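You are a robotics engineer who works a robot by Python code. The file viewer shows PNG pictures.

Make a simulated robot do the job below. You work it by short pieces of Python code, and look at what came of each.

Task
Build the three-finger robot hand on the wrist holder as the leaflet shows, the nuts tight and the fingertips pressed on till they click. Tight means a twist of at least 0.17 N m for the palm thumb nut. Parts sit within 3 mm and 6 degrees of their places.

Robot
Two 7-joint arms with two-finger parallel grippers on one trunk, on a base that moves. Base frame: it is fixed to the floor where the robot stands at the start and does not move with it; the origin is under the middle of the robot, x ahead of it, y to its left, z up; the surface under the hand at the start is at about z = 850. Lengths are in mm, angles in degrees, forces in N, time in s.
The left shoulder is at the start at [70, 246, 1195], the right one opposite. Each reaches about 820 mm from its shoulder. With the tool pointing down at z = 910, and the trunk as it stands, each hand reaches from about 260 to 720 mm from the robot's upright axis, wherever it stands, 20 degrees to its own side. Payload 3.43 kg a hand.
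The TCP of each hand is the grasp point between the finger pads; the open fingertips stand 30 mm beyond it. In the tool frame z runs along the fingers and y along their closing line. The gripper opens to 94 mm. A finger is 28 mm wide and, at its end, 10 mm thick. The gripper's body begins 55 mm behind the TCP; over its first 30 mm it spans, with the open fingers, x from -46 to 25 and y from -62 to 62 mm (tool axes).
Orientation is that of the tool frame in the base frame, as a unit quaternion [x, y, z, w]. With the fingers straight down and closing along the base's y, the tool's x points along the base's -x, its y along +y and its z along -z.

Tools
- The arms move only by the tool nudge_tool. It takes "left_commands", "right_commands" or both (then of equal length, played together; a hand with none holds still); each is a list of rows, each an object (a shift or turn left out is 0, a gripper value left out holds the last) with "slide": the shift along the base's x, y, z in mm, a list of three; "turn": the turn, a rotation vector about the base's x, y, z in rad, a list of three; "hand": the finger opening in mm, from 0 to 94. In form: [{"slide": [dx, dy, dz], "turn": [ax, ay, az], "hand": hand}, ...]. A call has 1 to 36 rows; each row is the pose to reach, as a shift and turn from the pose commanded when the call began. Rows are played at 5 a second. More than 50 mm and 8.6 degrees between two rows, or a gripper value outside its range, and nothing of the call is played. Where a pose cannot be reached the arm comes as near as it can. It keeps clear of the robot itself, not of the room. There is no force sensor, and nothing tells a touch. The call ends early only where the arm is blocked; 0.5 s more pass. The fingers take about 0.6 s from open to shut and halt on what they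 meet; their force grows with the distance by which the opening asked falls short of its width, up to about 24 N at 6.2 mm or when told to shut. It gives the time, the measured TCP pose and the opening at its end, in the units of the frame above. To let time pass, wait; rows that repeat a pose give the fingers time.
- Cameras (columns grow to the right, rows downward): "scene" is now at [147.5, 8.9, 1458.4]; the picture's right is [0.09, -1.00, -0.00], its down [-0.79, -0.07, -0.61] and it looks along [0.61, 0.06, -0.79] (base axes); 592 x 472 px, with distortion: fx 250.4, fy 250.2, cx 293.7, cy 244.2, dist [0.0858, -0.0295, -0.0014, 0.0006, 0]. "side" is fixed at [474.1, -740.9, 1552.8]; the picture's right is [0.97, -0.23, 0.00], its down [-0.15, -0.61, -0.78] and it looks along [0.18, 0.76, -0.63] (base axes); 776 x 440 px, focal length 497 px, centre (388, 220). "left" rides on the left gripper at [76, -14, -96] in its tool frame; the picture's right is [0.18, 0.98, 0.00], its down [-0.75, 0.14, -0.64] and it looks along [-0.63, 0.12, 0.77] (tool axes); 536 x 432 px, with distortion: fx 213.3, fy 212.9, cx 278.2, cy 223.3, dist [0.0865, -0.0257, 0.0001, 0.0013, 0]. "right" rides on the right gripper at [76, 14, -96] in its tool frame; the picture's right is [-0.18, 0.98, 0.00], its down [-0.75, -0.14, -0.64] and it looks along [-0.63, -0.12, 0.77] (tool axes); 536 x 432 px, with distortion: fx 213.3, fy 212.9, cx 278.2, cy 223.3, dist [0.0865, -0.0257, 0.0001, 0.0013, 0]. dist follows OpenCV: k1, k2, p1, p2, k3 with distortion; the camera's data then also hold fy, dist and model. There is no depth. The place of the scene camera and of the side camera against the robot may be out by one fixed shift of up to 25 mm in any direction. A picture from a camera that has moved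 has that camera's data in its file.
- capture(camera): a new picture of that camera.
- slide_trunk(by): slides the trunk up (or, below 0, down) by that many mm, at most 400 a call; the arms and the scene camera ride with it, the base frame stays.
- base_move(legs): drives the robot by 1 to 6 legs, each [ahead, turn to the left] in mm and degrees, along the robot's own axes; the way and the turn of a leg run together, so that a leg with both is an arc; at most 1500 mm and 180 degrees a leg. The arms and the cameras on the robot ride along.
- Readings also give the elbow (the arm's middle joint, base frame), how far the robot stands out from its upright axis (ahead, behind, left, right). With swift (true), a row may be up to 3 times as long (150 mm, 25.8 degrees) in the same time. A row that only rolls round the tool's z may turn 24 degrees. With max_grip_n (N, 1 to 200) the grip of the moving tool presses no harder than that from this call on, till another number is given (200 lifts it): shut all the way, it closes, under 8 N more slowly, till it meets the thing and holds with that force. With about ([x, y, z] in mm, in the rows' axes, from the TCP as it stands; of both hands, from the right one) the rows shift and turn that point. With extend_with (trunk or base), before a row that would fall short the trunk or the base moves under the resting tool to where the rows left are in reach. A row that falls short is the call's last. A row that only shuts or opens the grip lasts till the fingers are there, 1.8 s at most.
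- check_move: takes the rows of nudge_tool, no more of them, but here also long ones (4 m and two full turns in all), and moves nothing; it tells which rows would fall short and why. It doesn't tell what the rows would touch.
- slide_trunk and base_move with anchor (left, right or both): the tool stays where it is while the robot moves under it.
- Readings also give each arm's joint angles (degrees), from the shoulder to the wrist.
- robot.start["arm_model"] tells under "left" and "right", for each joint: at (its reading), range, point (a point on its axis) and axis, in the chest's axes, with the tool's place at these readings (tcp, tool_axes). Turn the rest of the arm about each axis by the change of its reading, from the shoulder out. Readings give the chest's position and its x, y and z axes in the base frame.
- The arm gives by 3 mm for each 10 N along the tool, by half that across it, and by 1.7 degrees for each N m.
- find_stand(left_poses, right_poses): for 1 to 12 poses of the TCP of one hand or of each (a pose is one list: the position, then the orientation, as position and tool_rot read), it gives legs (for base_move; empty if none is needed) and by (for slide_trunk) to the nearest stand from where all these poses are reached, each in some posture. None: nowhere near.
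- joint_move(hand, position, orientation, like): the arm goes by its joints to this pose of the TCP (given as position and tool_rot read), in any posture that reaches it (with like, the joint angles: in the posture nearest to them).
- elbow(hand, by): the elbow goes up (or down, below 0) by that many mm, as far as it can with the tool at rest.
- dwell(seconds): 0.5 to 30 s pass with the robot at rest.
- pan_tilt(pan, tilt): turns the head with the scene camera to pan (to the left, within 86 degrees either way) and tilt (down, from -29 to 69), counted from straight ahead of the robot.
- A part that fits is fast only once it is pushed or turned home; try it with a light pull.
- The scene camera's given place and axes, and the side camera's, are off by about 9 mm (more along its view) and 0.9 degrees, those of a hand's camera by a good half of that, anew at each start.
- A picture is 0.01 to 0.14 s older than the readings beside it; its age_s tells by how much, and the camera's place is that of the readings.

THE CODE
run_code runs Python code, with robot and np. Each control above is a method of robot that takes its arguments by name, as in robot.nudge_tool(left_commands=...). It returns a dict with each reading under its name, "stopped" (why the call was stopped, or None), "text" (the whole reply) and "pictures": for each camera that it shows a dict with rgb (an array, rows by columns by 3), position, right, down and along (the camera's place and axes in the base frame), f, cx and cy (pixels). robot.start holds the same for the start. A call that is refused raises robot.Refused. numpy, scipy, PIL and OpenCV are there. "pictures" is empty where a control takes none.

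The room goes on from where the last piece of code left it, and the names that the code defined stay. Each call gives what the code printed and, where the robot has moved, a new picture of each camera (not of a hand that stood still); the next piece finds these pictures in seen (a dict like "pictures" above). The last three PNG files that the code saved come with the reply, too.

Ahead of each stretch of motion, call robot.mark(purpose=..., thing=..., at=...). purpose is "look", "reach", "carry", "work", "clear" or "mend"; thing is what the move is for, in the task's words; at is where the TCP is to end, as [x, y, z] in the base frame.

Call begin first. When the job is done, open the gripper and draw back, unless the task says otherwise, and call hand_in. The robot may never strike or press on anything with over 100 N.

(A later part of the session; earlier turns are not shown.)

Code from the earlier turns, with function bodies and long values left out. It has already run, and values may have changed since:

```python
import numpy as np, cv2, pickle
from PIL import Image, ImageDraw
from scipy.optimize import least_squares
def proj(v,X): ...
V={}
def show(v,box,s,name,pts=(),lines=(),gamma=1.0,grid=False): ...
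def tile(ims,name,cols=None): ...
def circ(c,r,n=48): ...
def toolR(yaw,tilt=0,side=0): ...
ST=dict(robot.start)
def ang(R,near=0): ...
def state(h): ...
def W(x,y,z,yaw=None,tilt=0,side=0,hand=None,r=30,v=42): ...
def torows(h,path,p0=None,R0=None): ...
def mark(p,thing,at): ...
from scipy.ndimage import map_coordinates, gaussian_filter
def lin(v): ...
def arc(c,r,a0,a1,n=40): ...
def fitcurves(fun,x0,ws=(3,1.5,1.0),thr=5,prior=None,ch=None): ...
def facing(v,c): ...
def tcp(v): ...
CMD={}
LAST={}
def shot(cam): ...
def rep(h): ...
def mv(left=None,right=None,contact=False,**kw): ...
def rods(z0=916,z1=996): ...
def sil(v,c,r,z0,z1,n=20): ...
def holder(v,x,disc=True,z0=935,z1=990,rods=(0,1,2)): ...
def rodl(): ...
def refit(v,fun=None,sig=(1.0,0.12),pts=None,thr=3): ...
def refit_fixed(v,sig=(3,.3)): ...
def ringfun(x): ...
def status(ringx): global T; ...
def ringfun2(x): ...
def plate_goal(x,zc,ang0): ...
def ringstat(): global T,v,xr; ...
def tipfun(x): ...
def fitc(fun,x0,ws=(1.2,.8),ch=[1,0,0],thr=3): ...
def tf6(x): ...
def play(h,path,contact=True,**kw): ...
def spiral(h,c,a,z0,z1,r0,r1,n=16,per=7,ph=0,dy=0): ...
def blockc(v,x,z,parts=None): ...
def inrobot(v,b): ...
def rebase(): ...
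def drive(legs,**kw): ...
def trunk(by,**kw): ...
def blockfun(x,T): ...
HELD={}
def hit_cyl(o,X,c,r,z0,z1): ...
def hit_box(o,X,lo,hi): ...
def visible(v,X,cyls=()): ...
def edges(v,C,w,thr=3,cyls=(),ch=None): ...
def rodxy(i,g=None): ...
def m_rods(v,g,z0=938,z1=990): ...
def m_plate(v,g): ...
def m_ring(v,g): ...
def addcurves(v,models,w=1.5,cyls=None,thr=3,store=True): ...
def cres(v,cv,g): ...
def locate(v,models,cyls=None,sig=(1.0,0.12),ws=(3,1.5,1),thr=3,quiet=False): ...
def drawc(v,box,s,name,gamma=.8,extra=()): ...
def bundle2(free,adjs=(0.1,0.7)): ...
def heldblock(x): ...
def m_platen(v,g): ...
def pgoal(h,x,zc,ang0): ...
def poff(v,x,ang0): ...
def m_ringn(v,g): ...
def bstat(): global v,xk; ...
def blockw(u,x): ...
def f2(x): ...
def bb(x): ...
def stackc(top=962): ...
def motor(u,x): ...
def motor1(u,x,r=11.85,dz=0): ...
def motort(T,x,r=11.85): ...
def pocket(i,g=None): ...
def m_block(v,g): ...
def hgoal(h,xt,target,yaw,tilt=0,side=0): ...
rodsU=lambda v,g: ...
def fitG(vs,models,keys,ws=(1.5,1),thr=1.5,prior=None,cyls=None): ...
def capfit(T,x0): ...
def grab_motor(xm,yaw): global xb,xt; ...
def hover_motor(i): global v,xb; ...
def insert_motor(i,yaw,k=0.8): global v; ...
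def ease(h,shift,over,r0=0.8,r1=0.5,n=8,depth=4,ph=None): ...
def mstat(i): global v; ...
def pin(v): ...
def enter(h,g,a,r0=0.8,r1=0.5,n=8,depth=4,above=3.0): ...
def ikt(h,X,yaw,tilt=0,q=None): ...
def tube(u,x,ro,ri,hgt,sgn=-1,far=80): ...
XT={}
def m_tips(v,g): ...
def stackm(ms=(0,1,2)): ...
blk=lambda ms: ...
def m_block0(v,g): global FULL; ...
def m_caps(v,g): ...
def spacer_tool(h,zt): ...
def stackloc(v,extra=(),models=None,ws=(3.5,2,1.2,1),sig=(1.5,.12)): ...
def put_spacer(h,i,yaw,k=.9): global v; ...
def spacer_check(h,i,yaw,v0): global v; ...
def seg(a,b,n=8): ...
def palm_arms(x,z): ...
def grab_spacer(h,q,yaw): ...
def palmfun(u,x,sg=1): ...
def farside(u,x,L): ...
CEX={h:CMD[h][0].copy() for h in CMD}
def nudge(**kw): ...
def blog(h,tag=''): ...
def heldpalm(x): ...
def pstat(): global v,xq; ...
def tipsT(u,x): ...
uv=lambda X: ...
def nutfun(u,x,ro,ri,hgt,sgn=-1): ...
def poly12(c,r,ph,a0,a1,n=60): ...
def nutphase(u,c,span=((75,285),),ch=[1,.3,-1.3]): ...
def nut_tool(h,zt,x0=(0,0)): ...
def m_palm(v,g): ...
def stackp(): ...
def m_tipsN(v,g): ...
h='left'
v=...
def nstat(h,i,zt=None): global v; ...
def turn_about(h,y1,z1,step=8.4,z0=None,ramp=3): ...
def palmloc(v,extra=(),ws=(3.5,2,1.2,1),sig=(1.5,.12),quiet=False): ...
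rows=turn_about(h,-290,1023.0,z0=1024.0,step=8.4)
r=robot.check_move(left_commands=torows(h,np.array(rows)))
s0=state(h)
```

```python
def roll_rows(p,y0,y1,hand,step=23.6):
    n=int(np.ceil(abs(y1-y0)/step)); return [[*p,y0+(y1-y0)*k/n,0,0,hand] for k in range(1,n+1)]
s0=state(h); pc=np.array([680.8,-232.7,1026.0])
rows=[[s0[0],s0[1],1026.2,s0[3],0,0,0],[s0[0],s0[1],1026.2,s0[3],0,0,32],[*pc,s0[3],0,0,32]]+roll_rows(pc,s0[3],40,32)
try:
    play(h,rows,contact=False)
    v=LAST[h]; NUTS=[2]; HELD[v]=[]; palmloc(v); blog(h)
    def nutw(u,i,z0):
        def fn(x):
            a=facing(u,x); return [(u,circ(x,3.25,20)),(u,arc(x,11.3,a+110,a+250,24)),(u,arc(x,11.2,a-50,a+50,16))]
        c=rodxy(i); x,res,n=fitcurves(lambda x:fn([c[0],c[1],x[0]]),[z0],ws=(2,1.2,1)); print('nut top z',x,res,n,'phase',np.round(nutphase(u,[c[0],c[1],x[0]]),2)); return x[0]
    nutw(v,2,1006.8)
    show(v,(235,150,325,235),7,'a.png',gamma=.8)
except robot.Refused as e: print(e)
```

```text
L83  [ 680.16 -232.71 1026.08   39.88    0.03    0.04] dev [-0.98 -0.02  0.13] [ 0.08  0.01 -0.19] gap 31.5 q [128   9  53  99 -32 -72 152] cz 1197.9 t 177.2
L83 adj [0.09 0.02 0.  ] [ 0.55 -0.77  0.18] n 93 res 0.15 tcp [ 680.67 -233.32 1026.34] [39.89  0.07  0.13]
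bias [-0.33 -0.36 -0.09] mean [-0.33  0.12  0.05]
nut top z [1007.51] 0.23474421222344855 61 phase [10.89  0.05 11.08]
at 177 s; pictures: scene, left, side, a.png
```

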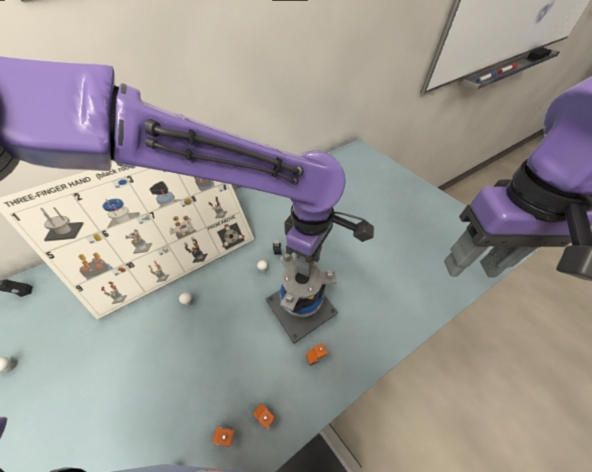

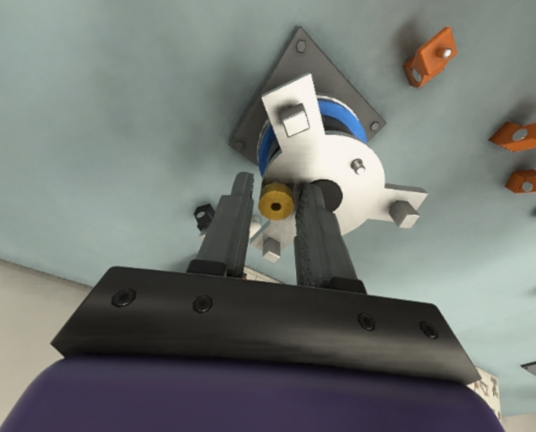

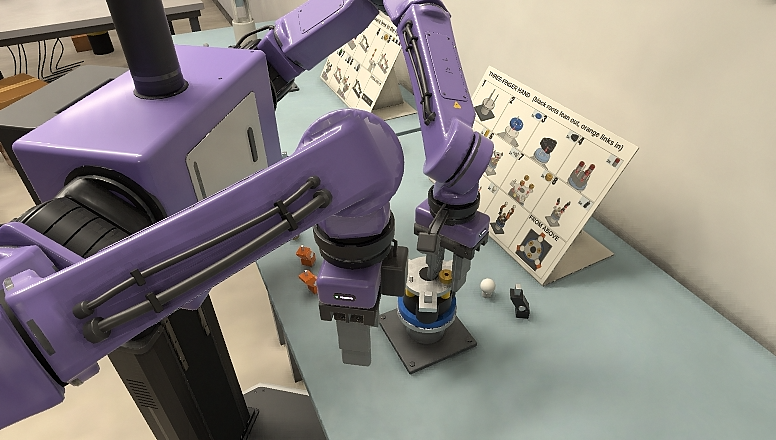

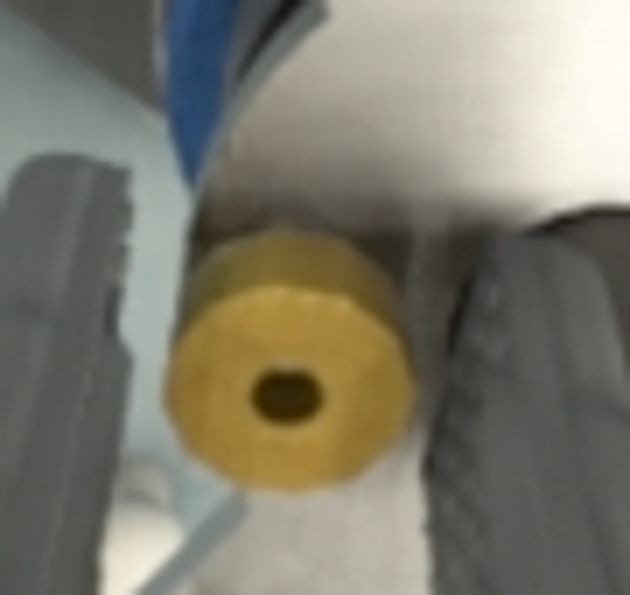

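```python
def stroke(h,y1,dz=0):
    s0=state(h); p=s0[:3]; a=list(s0[3:])
    rows=[[*p,*a,0]]
    n=int(np.ceil(abs(y1-s0[3])/23.6)); rows+=[[*p,s0[3]+(y1-s0[3])*k/n,a[1],a[2],0] for k in range(1,n+1)]
    play(h,rows)
    v=LAST[h]; print('phase in tool',np.round(nutphase(v+'t',[0,0,s0[2]-ZN],((135,225),(-45,45))),2))
def back(h,y1,i,dz=0,gap=32):
    global v
    s0=state(h); p=s0[:3]; a=list(s0[3:]); rows=[[*p,*a,gap]]
    n=int(np.ceil(abs(y1-s0[3])/23.6)); rows+=[[*p,s0[3]+(y1-s0[3])*k/n,a[1],a[2],gap] for k in range(1,n+1)]
    if dz: rows.append([p[0],p[1],p[2]+dz,y1,a[1],a[2],gap])
    play(h,rows); v=LAST[h]; HELD[v]=[]; palmloc(v); return nutw(v,i,ZN)
ZN=1006.8
CMD[h]=(CMD[h][0],toolR(39.9))
stroke(h,-290.1)
v=LAST[h]; HELD[v]=[([0,0],13,18,33)]; palmloc(v); nutw(v,2,ZN)
show(v,(250,170,305,230),8,'a.png',gamma=.7);
```

```text
L84  [ 680.16 -232.71 1026.08 -290.1    -0.      0.  ] dev [ 0.63 -0.76 -0.56] [-0.13 -0.17 -0.31] gap 21.3 q [  72   17  111   99  -53 -137 -136] cz 1196.2 t 181.0
phase in tool [29.33  0.14 10.88]
L84 adj [0.03 0.05 0.36] [ 0.55 -0.51  0.51] n 54 res 0.14 tcp [ 680.78 -233.85 1026.07] [-290.04   -0.05   -0.15]
nut top z [1006.37] 0.37581502155137436 60 phase [ 9.26  0.07 10.01]
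at 181 s; pictures: scene, left, side, a.png
```

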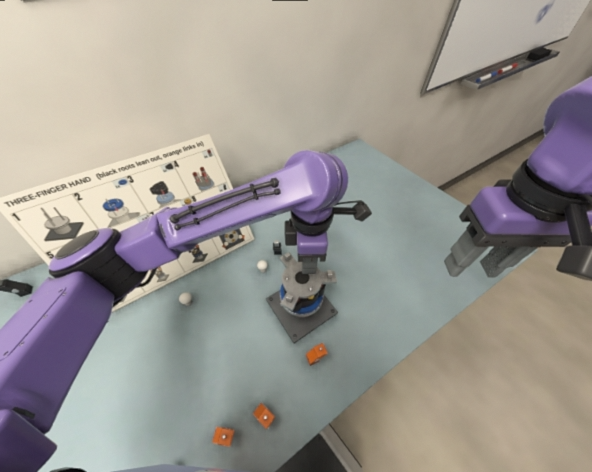

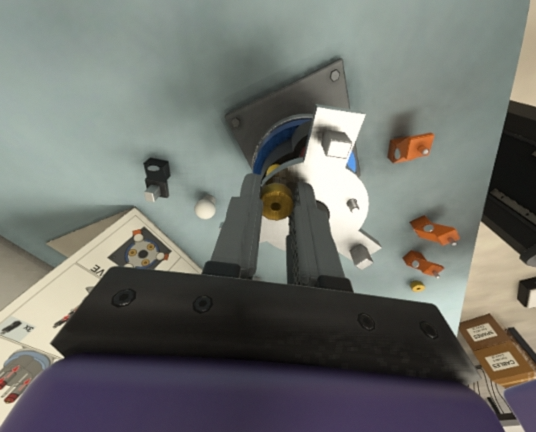

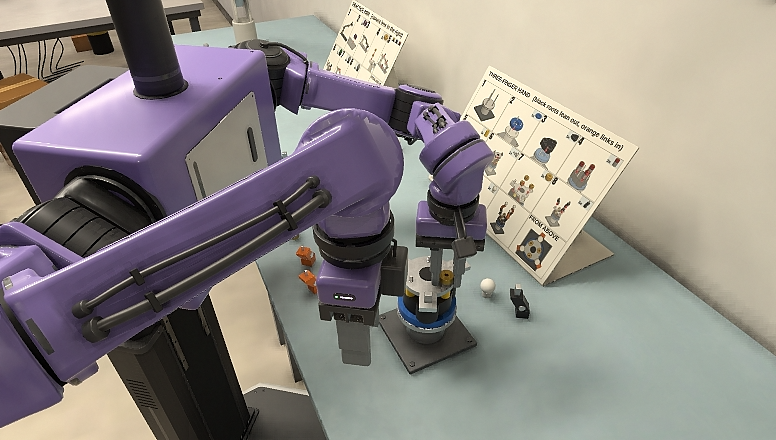

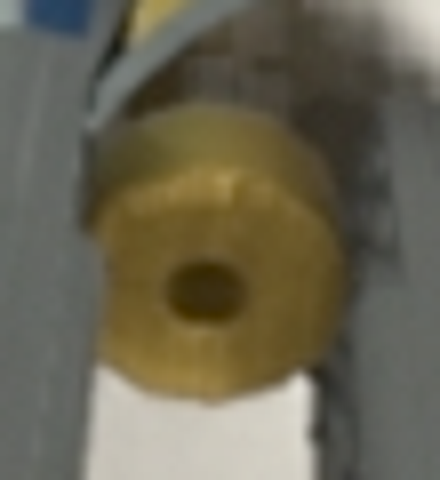

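```python
print(CEX,ZN)
mark('work','palm thumb nut 1',CMD['left'][0])
z=back('left',39.9,2)
print(z)
v=LAST['left']; c=proj(v,[*rodxy(2)[:2],1000])[0]
show(v,[c[0]-70,c[1]-60,c[0]+70,c[1]+60],6,'a.png',gamma=.8)
```

```text
{'left': array([ 681.  , -232.96, 1026.43]), 'right': array([ 520., -410., 1150.])} 1006.8
L85  [ 680.16 -232.71 1026.08   39.9    -0.      0.  ] dev [-0.18  0.01  0.28] [0.22 0.1  0.15] gap 31.6 q [128   9  53  99 -32 -72 152] cz 1196.2 t 184.8
L85 adj [-0.19  0.12 -0.16] [1.28 0.05 0.2 ] n 88 res 0.15 tcp [ 681.23 -233.11 1026.26] [39.88 -0.15  0.16]
nut top z [1007.61] 0.2684228184253154 60 phase [ 8.68  0.08 11.04]
1007.6101483965191
at 185 s; pictures: scene, left, side, a.png
```

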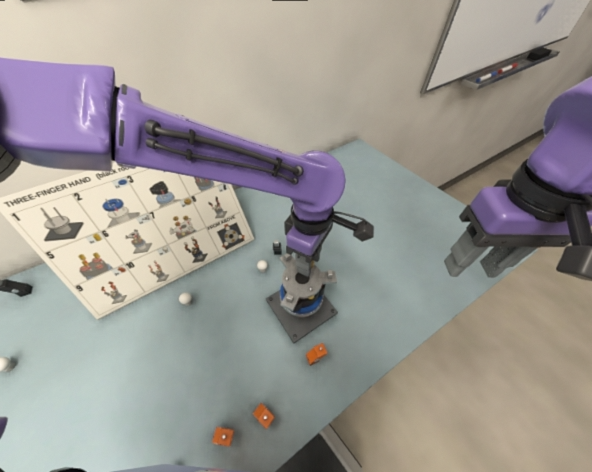

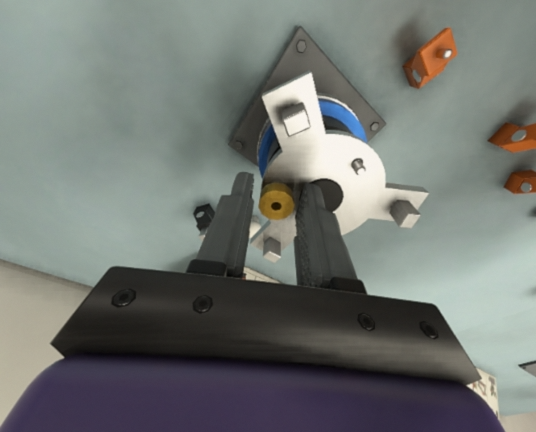

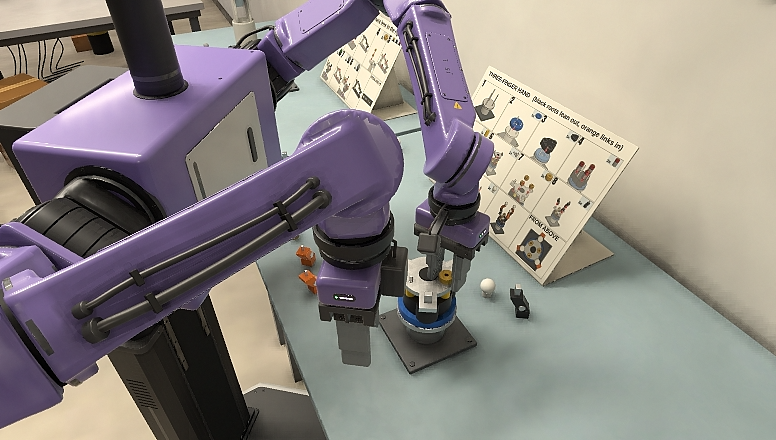

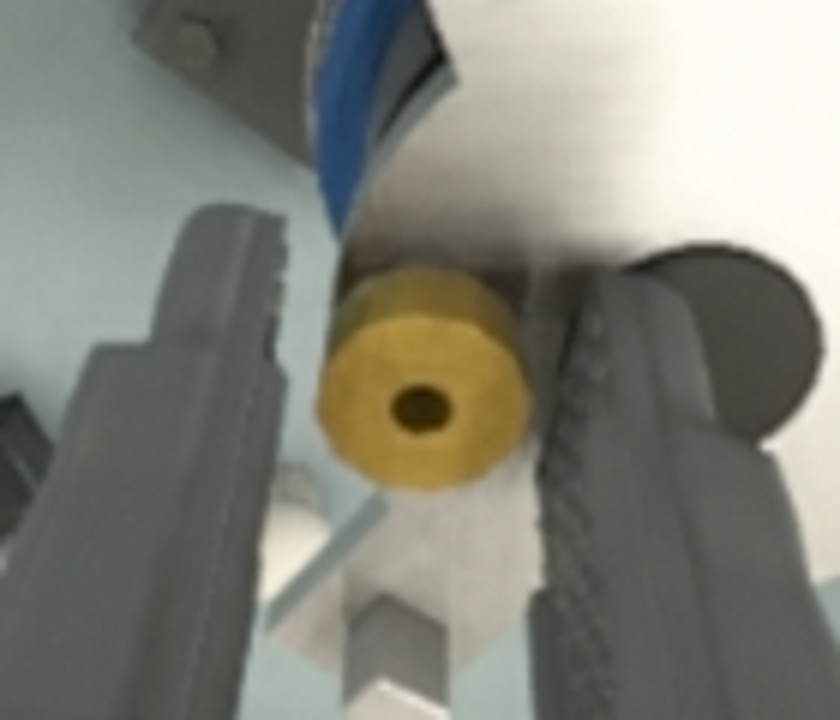

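```python
for n in range(72,86):
    k='L%d'%n
    if k in V:
        p,R=tcp(k); print(k,p,ang(R),V[k]['gap'],V[k]['tp'])
ims=[]
for k in ['L83','L85']:
    ims.append(show(k,[236,150,336,250],8,None,gamma=.8))
tile(ims,'a.png')
shot('side'); print([k for k in V if k[0]=='D'][-6:], [k for k in V if k[0]=='R' and k[-1]!='t'][-6:])
c=proj(LAST['side'],[*rodxy(2)[:2],1000])[0]
show(LAST['side'],[c[0]-50,c[1]-40,c[0]+40,c[1]+40],10,'b.png',gamma=.8)
shot('right')
c=proj(LAST['right'],[*rodxy(2)[:2],1000])[0]; print(c)
show(LAST['right'],[c[0]-50,c[1]-40,c[0]+40,c[1]+40],10,'c.png',gamma=.8)
```

```text
L72 [ 667.47 -207.46 1014.22] [12.16 -0.24 -0.19] 83.4 [ 667.3 -207.6 1014. ]
L73 [ 667.47 -207.69 1013.86] [12.1  -0.32 -0.13] 92.6 [ 667.3 -207.8 1013.6]
L74 [752.86 113.93 908.91] [11.85 -0.22 -0.02] 42.5 [751.7 113.2 908.5]
L75 [757.62 115.55 880.9 ] [16.15  0.03 -0.05] 42.5 [758.4 116.2 879.5]
L76 [758.61 116.13 880.44] [16.03  0.05 -0.08] 21.5 [758.3 116.4 879.6]
L77 [ 683.6  -231.93 1037.34] [35.5  -0.06  0.19] 21.5 [ 683.2 -230.8 1037.4]
L78 [ 682.94 -231.94 1029.76] [35.01 -0.01  0.18] 21.5 [ 682.1 -231.6 1030.2]
L79 [ 678.05 -234.43 1025.92] [-145.32    0.16    0.02] 21.5 [ 677.9 -235.  1026.4]
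L80 [ 678.04 -234.35 1026.04] [-145.37    0.23    0.13] 21.5 [ 677.9 -235.  1026.4]
L81 [ 682.15 -231.12 1026.25] [69.67  0.23  0.2 ] 21.5 [ 681.8 -229.8 1025.4]
L82 [ 682.04 -230.84 1026.08] [69.57  0.27  0.23] 21.5 [ 681.8 -229.9 1025.4]
L83 [ 680.67 -233.32 1026.34] [39.89  0.07  0.13] 31.5 [ 679.9 -232.1 1025.8]
L84 [ 680.78 -233.85 1026.07] [69.96 -0.05 -0.15] 21.3 [ 679.5 -233.7 1024.6]
L85 [ 681.23 -233.11 1026.26] [39.88 -0.15  0.16] 31.6 [ 679.8 -232.4 1025.9]
['D6', 'D7', 'D8', 'D9', 'D10', 'D11'] ['R17', 'R18', 'R19', 'R20', 'R21', 'R22']
[478.04 164.13]
at 185 s; pictures: a.png, b.png, c.png
```

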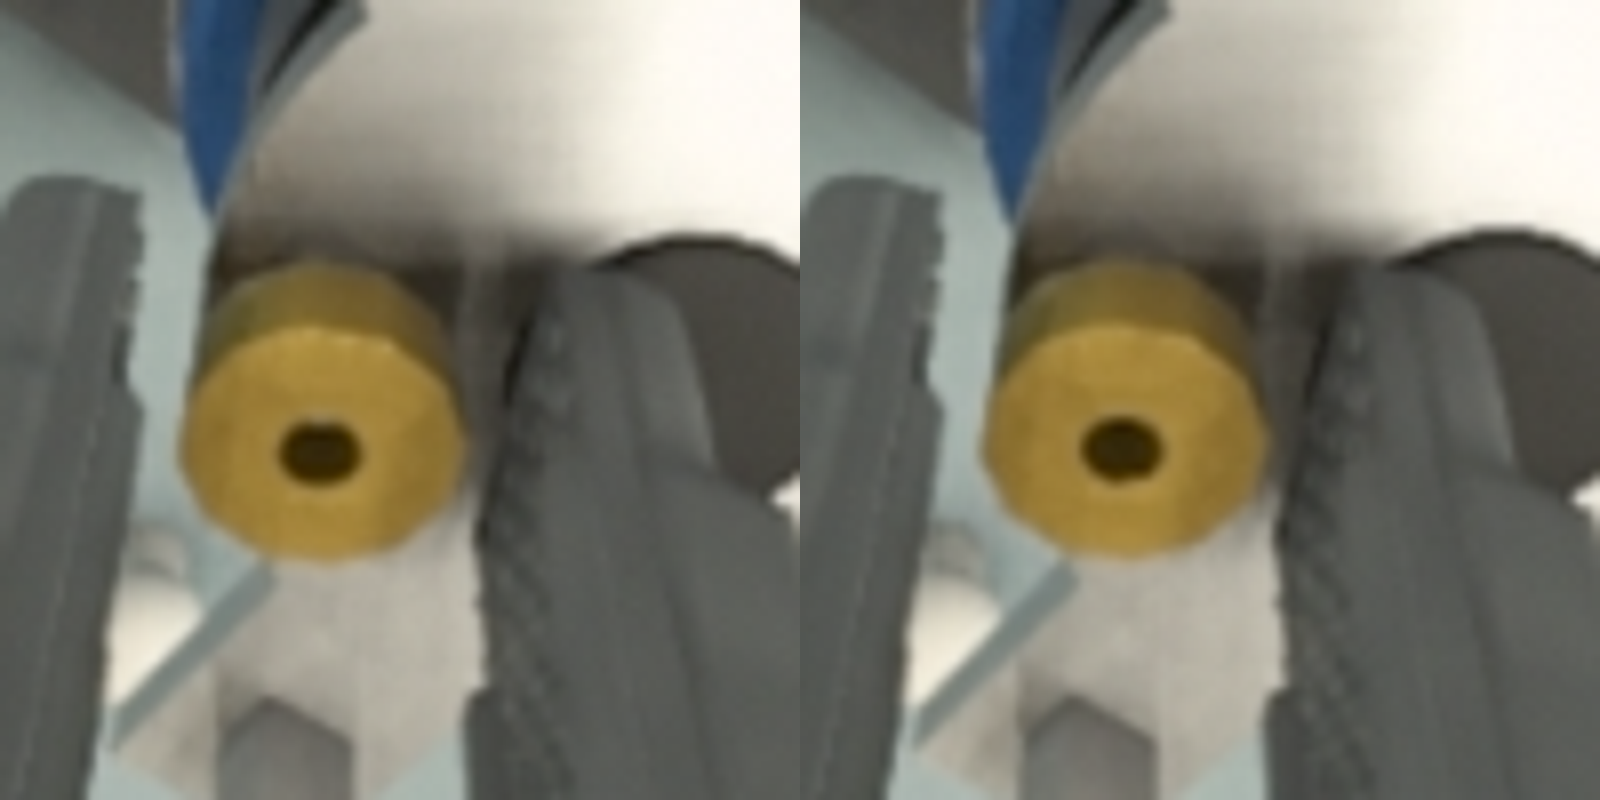

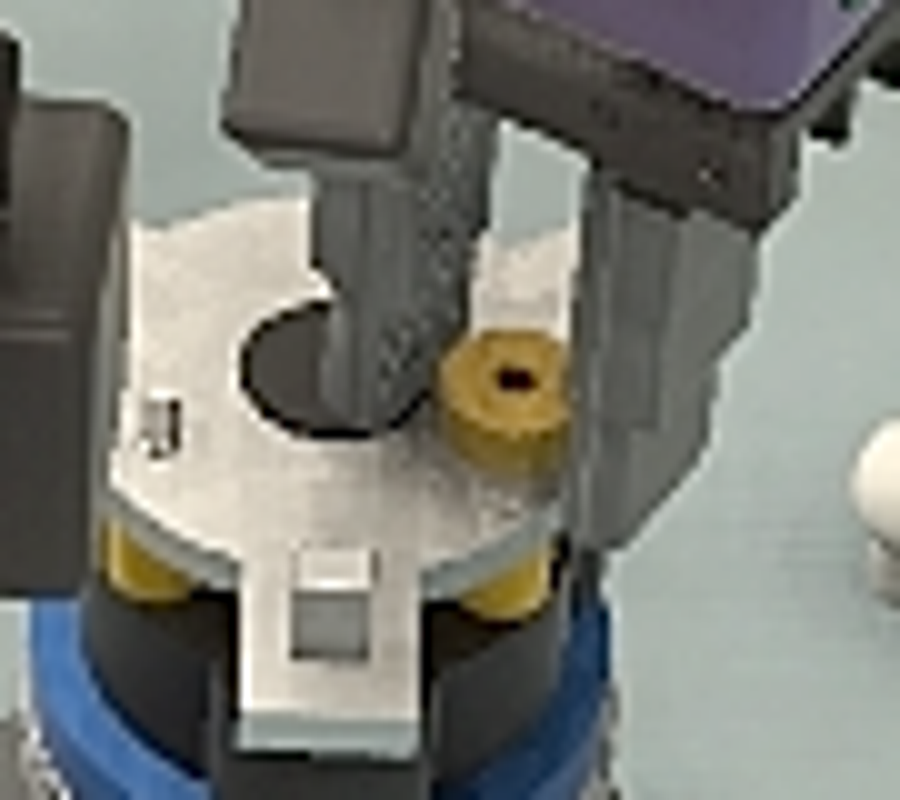

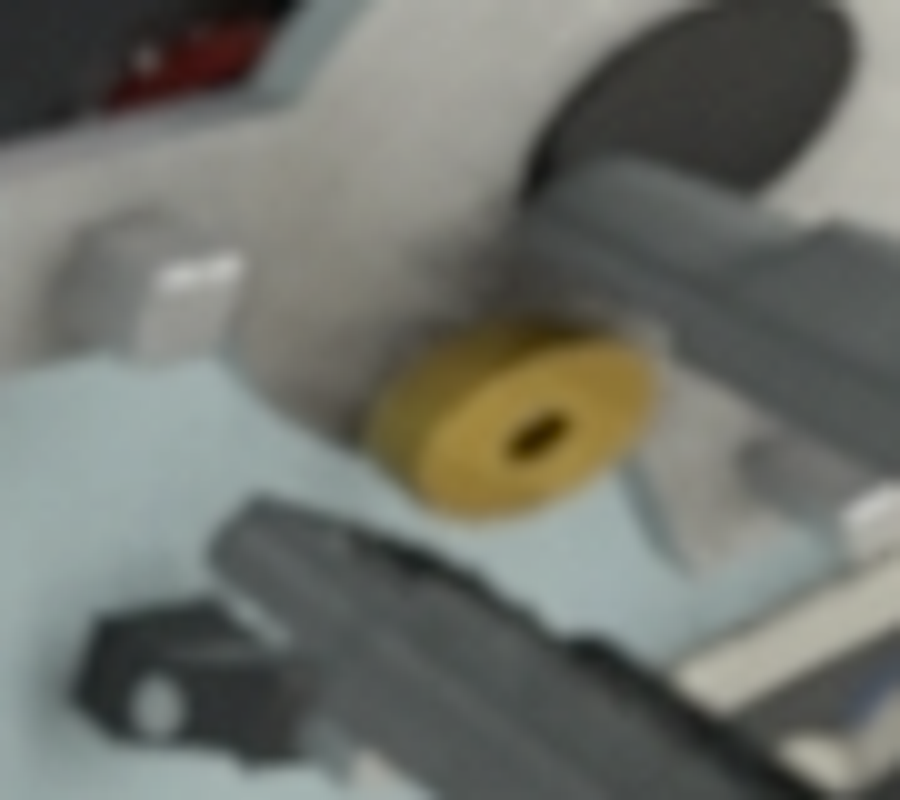

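```python
def shiftof(a,b,c,r,mask=None):
    A=lin(a).mean(2) if isinstance(a,str) else a; B=lin(b).mean(2) if isinstance(b,str) else b
    A=gaussian_filter(A,.6);B=gaussian_filter(B,.6)
    g=np.stack(np.meshgrid(np.arange(-r,r+1),np.arange(-r,r+1)),-1).reshape(-1,2).astype(float); g=g[np.linalg.norm(g,axis=1)<=r]+c
    sm=lambda I,u:map_coordinates(I,[u[:,1],u[:,0]],order=3,mode='nearest')
    s=least_squares(lambda x:sm(B,g+x[:2]/2)*x[2]+x[3]-sm(A,g-x[:2]/2),[0,0,1,0],diff_step=None,x_scale=[1,1,.1,10],loss='soft_l1',f_scale=3)
    return s.x[:2],np.std(s.fun)
for nm,c,r in [('hole',(276,206),7),('nut',(276,204),21),('peg1',(295,120),17),('peg2',(404,213),17),('peg3',(272,248),11),('tip',(359,166),10),('chole',(335,192),9),('finger',(243,180),9),('bolt',(301,46),8)]:
    print(nm,*shiftof('L83','L85',np.array(c),r))
X=np.array([*rodxy(2)[:2],1007.]); print(proj('L85',X),proj('L85',X-[0,0,1])-proj('L85',X))
for k in ['D9','D10','D11','D12','R21','R22','R23']:
    if k in V: print(k,V[k].get('tp'),V[k]['base'])
print(LAST)
```

```text
hole [ 0.14 -0.35] 3.9417532345649655
nut [ 0.17 -0.38] 3.025870868284229
peg1 [ 0.44 -0.65] 4.982546111169322
peg2 [ 0.74 -0.47] 4.225572600169695
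peg3 [ 0.1  -0.02] 4.502140437873619
tip [0.42 0.2 ] 13.966363880713816
chole [ 0.51 -0.56] 2.897625018675821
finger [ 0.   -0.04] 0.7394150229308366
bolt [ 0.08 -0.02] 1.8184568494525717
[[276.23 204.97]] [[ 0.01 -0.89]]
D9 None [277.  -38.6 -25.2]
D10 None [277.  -38.6 -25.2]
D11 None [277.  -38.6 -25.2]
R21 [ 629.5 -217.  1005.4] [277.  -38.6 -25.2]
R22 [ 518.2 -411.8 1151.2] [277.  -38.6 -25.2]
R23 [ 519.  -411.6 1151.1] [277.  -38.6 -25.2]
{'left': 'L85', 'right': 'R23', 'side': 'D11', 'scene': 'S8'}
at 185 s; pictures: none, as the robot has not moved
```

```python
import linecache
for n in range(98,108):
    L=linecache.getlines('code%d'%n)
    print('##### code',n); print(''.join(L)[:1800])
for n in range(77,86):
    k='L%d'%n; print(k,V[k]['cmd'][0],ang(V[k]['cmd'][1]),'meas',tcp(k)[0],ang(tcp(k)[1]),'raw',V[k]['tp'])
```

```text
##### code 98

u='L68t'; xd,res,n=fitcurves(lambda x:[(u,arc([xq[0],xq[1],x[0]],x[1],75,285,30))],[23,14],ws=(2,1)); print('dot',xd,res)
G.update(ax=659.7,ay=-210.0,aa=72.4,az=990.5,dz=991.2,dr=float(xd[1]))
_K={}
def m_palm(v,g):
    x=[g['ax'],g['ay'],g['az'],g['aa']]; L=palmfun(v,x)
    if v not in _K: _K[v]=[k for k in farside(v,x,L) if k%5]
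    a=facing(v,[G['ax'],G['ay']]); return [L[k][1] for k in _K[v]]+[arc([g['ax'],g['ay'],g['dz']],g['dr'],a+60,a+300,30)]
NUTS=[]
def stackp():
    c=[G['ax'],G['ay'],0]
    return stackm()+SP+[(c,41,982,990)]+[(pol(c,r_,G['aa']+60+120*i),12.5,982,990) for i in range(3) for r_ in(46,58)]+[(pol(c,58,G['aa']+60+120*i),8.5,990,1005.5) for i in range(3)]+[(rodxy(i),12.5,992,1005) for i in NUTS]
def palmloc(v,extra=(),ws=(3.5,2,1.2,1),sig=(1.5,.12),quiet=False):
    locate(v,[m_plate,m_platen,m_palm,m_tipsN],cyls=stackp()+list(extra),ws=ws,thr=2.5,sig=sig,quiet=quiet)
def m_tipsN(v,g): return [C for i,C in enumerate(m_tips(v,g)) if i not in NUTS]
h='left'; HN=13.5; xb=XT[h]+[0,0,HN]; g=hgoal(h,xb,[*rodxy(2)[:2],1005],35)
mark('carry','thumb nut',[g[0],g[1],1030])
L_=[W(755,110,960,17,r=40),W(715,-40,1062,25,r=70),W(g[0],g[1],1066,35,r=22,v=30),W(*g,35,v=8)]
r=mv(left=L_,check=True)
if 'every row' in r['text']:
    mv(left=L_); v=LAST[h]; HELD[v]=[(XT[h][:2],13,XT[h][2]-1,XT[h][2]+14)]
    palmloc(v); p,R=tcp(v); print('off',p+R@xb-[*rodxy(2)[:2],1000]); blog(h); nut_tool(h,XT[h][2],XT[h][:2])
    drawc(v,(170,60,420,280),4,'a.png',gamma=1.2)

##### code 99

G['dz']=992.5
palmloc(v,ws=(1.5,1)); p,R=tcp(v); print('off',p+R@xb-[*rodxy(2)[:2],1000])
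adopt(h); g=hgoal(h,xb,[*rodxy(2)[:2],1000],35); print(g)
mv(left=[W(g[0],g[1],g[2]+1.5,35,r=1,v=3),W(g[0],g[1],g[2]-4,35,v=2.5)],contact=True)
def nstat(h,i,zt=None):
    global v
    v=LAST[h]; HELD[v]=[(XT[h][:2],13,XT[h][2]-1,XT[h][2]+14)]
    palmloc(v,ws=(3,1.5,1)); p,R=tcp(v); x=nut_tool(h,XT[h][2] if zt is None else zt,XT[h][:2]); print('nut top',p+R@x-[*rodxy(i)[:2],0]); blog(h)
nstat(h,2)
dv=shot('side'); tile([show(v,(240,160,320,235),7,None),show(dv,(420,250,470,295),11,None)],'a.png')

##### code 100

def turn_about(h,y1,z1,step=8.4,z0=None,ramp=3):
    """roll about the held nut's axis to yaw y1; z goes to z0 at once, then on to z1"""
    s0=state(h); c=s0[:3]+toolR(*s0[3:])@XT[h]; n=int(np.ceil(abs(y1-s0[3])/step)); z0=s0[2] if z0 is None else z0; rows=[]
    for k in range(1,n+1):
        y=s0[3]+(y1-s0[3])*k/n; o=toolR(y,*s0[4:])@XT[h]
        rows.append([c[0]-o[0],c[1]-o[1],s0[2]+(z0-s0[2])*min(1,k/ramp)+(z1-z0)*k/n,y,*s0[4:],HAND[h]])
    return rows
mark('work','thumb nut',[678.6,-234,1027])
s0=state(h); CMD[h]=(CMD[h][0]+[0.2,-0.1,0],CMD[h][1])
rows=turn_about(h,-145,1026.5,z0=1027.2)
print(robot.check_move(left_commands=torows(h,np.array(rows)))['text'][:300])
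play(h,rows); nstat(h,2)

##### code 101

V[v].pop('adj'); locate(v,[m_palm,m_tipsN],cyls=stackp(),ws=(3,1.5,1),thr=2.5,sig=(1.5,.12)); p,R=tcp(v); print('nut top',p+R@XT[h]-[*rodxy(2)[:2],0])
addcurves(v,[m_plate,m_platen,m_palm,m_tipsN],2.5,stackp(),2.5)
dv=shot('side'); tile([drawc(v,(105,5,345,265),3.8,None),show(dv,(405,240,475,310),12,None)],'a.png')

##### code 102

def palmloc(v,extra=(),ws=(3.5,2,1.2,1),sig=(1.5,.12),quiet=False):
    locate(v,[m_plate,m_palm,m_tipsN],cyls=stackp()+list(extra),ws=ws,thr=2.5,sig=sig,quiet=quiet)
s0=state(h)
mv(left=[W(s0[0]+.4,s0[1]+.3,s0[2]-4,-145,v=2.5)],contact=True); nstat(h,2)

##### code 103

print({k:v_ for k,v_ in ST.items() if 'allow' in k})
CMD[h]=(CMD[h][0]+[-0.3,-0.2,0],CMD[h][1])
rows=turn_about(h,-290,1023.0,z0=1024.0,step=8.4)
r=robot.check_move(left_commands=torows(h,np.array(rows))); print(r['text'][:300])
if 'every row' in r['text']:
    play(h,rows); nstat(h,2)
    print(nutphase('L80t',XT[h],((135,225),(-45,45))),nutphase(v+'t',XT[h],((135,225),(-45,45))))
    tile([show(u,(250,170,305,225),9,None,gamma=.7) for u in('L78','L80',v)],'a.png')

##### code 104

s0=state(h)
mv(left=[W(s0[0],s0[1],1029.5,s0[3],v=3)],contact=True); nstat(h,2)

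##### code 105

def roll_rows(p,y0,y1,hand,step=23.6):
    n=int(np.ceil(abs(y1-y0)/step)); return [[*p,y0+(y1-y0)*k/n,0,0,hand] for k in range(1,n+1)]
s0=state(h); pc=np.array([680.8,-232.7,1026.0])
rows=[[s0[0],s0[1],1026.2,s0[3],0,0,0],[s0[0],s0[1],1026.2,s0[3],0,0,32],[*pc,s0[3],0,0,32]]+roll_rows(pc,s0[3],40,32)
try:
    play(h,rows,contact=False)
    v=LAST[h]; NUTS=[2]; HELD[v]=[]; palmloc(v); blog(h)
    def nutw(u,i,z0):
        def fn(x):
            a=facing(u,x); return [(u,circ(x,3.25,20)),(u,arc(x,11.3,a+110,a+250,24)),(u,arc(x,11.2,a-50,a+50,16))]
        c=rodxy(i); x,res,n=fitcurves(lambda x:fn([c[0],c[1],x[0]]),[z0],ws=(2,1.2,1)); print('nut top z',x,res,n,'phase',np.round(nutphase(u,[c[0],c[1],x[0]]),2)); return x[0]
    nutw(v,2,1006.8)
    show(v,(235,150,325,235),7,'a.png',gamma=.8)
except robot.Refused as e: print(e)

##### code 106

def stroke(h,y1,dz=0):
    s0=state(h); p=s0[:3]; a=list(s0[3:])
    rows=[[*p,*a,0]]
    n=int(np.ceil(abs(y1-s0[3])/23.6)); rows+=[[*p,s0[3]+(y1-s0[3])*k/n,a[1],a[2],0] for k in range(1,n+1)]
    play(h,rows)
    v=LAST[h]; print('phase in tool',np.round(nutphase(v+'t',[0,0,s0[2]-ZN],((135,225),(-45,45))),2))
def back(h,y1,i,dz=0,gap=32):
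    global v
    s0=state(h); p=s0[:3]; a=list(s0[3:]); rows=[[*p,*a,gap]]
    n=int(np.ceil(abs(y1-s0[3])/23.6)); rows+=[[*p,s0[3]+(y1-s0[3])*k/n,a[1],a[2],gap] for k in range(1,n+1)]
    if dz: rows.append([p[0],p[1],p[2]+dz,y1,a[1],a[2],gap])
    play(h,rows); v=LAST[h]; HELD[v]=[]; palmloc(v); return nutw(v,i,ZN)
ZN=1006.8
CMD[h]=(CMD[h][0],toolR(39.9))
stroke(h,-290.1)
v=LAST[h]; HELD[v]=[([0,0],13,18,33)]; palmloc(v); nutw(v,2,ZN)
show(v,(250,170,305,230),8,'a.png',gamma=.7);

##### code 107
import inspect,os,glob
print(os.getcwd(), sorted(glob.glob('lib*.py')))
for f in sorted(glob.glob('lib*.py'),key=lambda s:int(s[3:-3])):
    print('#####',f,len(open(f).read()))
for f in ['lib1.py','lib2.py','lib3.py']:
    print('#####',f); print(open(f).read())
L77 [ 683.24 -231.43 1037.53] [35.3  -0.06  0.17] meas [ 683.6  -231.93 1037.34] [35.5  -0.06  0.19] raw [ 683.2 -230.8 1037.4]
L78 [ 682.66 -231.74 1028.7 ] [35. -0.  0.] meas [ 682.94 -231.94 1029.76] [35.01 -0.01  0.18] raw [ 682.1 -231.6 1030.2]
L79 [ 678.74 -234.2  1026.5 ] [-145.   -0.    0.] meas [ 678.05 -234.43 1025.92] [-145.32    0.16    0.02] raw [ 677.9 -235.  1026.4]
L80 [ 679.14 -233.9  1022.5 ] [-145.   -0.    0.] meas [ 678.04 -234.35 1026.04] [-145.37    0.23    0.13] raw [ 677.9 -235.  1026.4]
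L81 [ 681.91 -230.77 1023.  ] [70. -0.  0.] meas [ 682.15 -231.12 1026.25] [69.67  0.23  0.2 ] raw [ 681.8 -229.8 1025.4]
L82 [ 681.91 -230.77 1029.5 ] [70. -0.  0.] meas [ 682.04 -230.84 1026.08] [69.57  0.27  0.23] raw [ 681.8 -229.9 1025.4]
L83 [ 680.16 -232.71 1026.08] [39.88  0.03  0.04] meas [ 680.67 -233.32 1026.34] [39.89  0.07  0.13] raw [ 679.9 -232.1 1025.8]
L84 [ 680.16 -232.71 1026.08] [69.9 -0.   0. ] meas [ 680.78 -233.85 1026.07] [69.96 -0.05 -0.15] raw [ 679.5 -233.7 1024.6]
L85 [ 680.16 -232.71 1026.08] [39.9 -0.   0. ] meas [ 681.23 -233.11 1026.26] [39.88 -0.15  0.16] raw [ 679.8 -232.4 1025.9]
at 185 s; pictures: none, as the robot has not moved
```

```python
def relpose(a,b,box=None,z=848.2):
    A=cv2.cvtColor(V[a]['rgb'],cv2.COLOR_RGB2GRAY);B=cv2.cvtColor(V[b]['rgb'],cv2.COLOR_RGB2GRAY)
    p=cv2.goodFeaturesToTrack(A,300,0.01,6); q,st,er=cv2.calcOpticalFlowPyrLK(A,B,p,None,winSize=(15,15),maxLevel=2)
    p=p[:,0];q=q[:,0]; ok=(st[:,0]==1)&(p[:,1]<260)
    return p[ok],q[ok]
ims=[]
for a,b in[('L81','L84'),('L81','L82'),('L83','L85')]:
    p,q=relpose(a,b); im=Image.fromarray(V[b]['rgb']).crop((0,0,536,280)).resize((1072,560)); d=ImageDraw.Draw(im)
    for u,w in zip(p,q):
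        if np.linalg.norm(w-u)<5: d.line([*(u*2),*(u*2+(w-u)*20)],fill=(255,0,0)); d.ellipse([*(u*2-2),*(u*2+2)],fill=(0,255,0))
    ims.append(im)
tile(ims,'a.png',1)
ims=[]
for k,s in[('R23',9),('L85',9),('D11',14)]:
    X=np.array([*rodxy(2)[:2],1007.]); c=proj(k,X)[0]; hw=int(330/s)
    ims.append(show(k,[c[0]-hw,c[1]-hw,c[0]+hw,c[1]+hw],s,None,gamma=.6,lines=[circ(X,11.2),circ(X-[0,0,16.5],7)]))
tile(ims,'b.png')
```

```text
at 185 s; pictures: a.png, b.png
```

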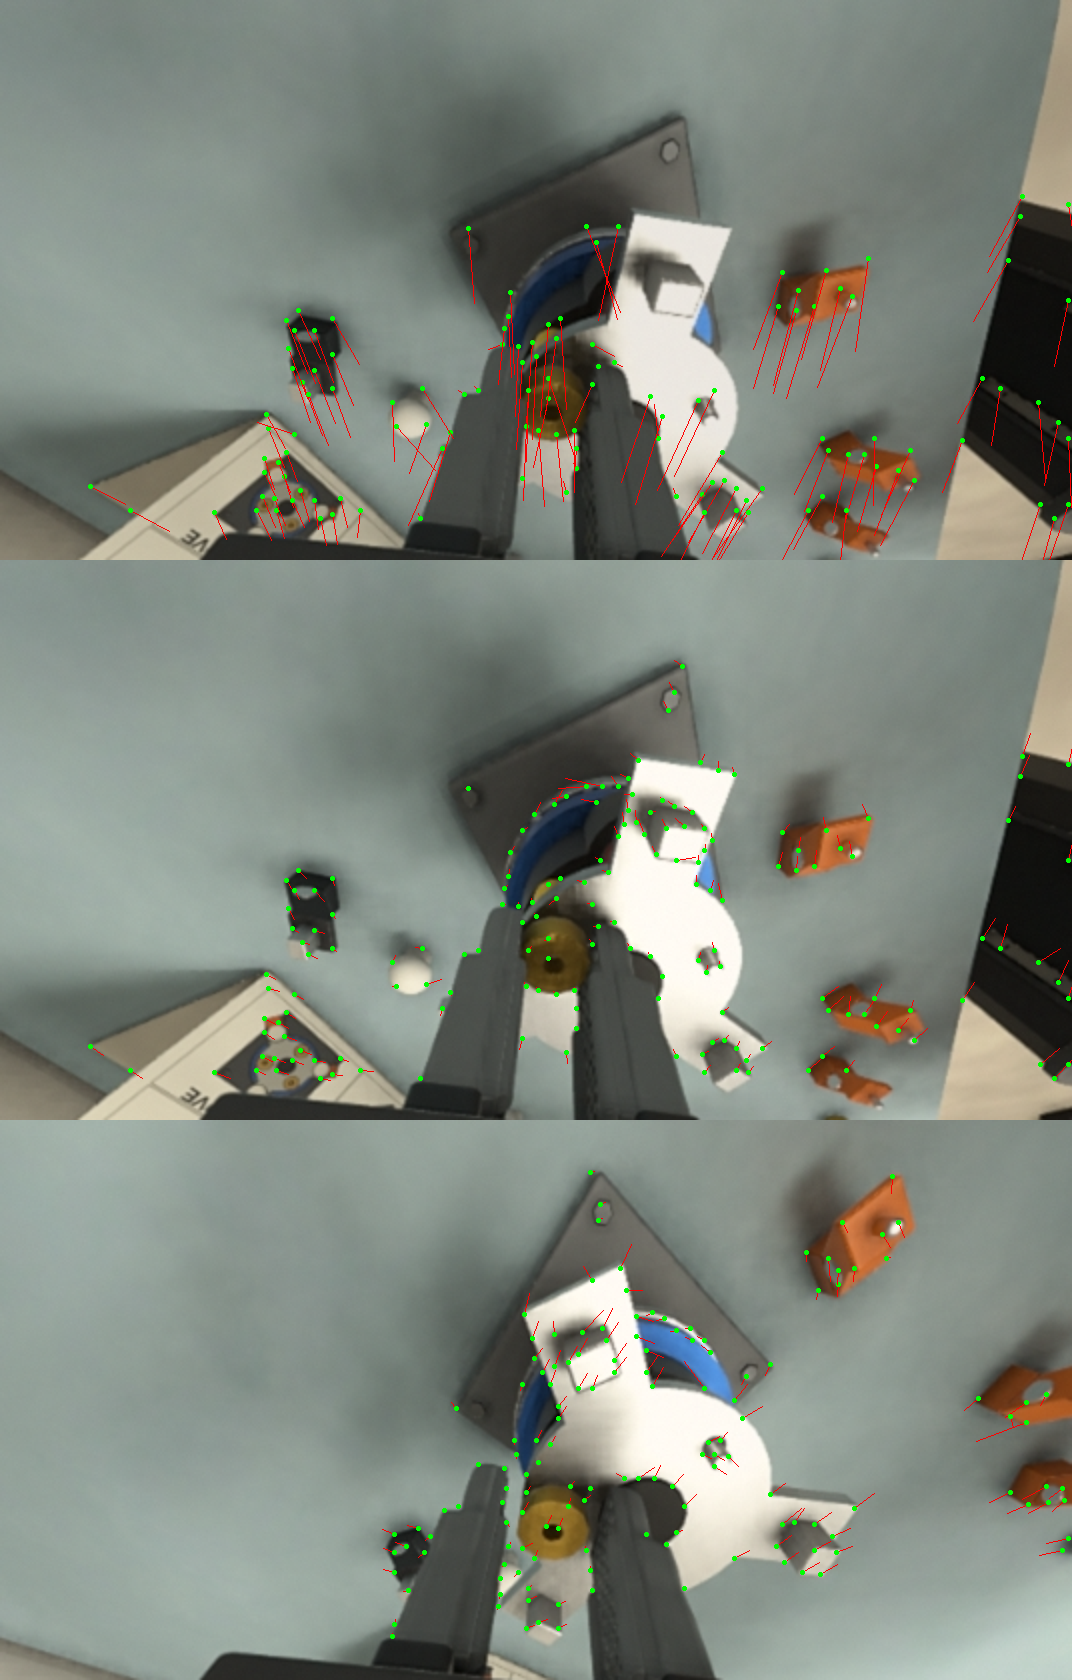

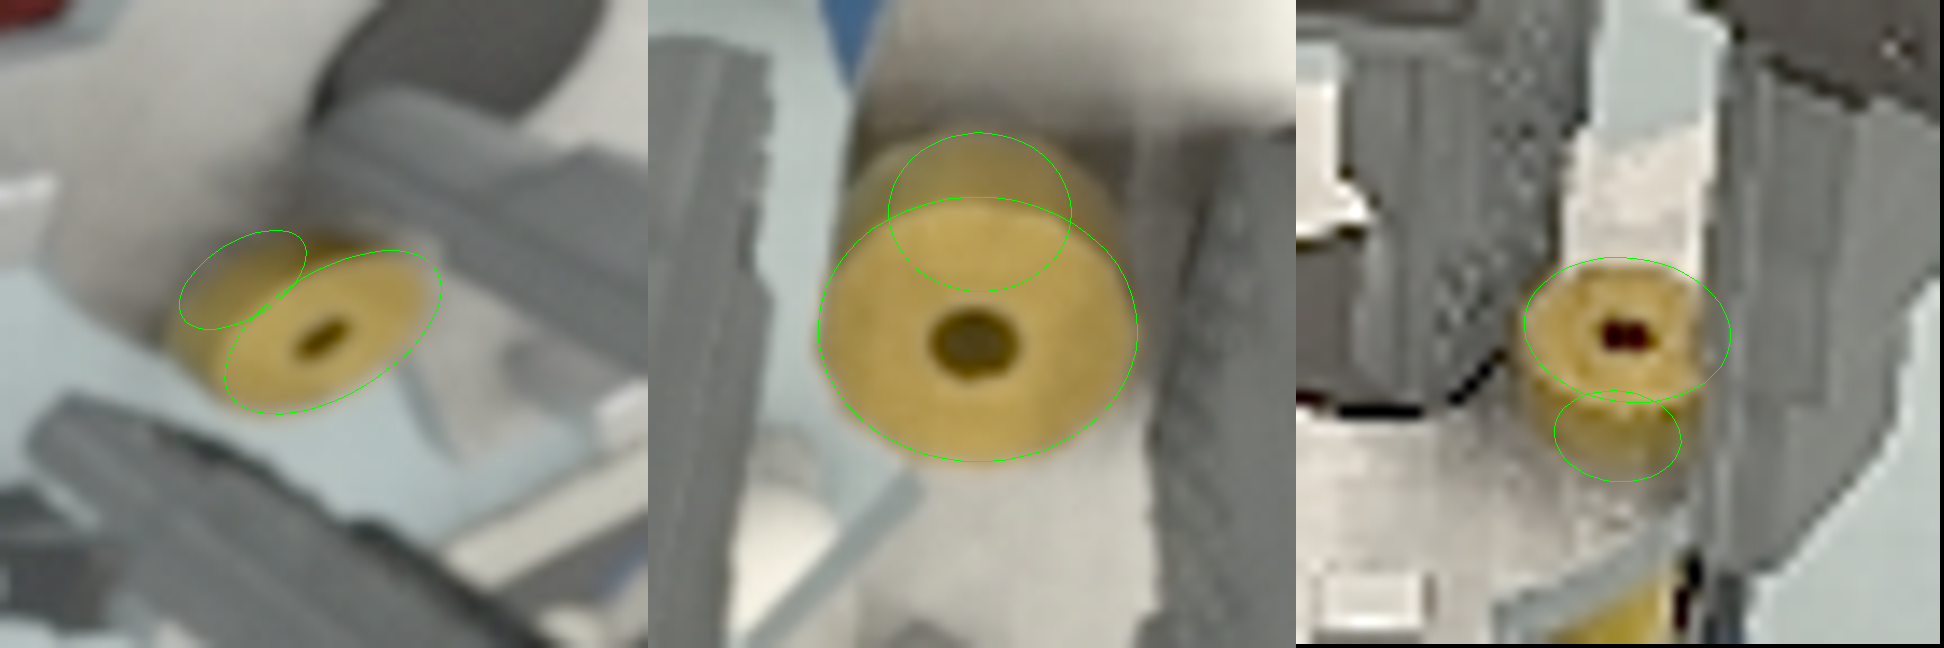

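```python
mark('work','palm thumb nut 1',CMD['left'][0])
CMD['left']=(CMD['left'][0],toolR(39.9))
stroke('left',-275.1)
v=LAST['left']; shot('right'); shot('side')
ims=[show(v,(250,170,305,230),10,None,gamma=.6),show('L84',(250,170,305,230),10,None,gamma=.6)]
X=np.array([*rodxy(2)[:2],1007.]); c=proj('R23',X)[0]
for k in('R23',LAST['right']): ims.append(show(k,[c[0]-30,c[1]-35,c[0]+25,c[1]+25],10,None,gamma=.6))
tile(ims,'a.png',2); print(LAST)
```

```text
L86  [ 680.16 -232.71 1026.08 -275.1    -0.      0.  ] dev [ 0.65 -0.26 -0.45] [ 0.18 -0.11 -0.48] gap 21.5 q [  74   18  109   99  -54 -134 -124] cz 1199.7 t 188.6
phase in tool [ 0.15  0.07 11.03]
{'left': 'L86', 'right': 'R24', 'side': 'D12', 'scene': 'S8'}
at 189 s; pictures: scene, left, side, a.png
```

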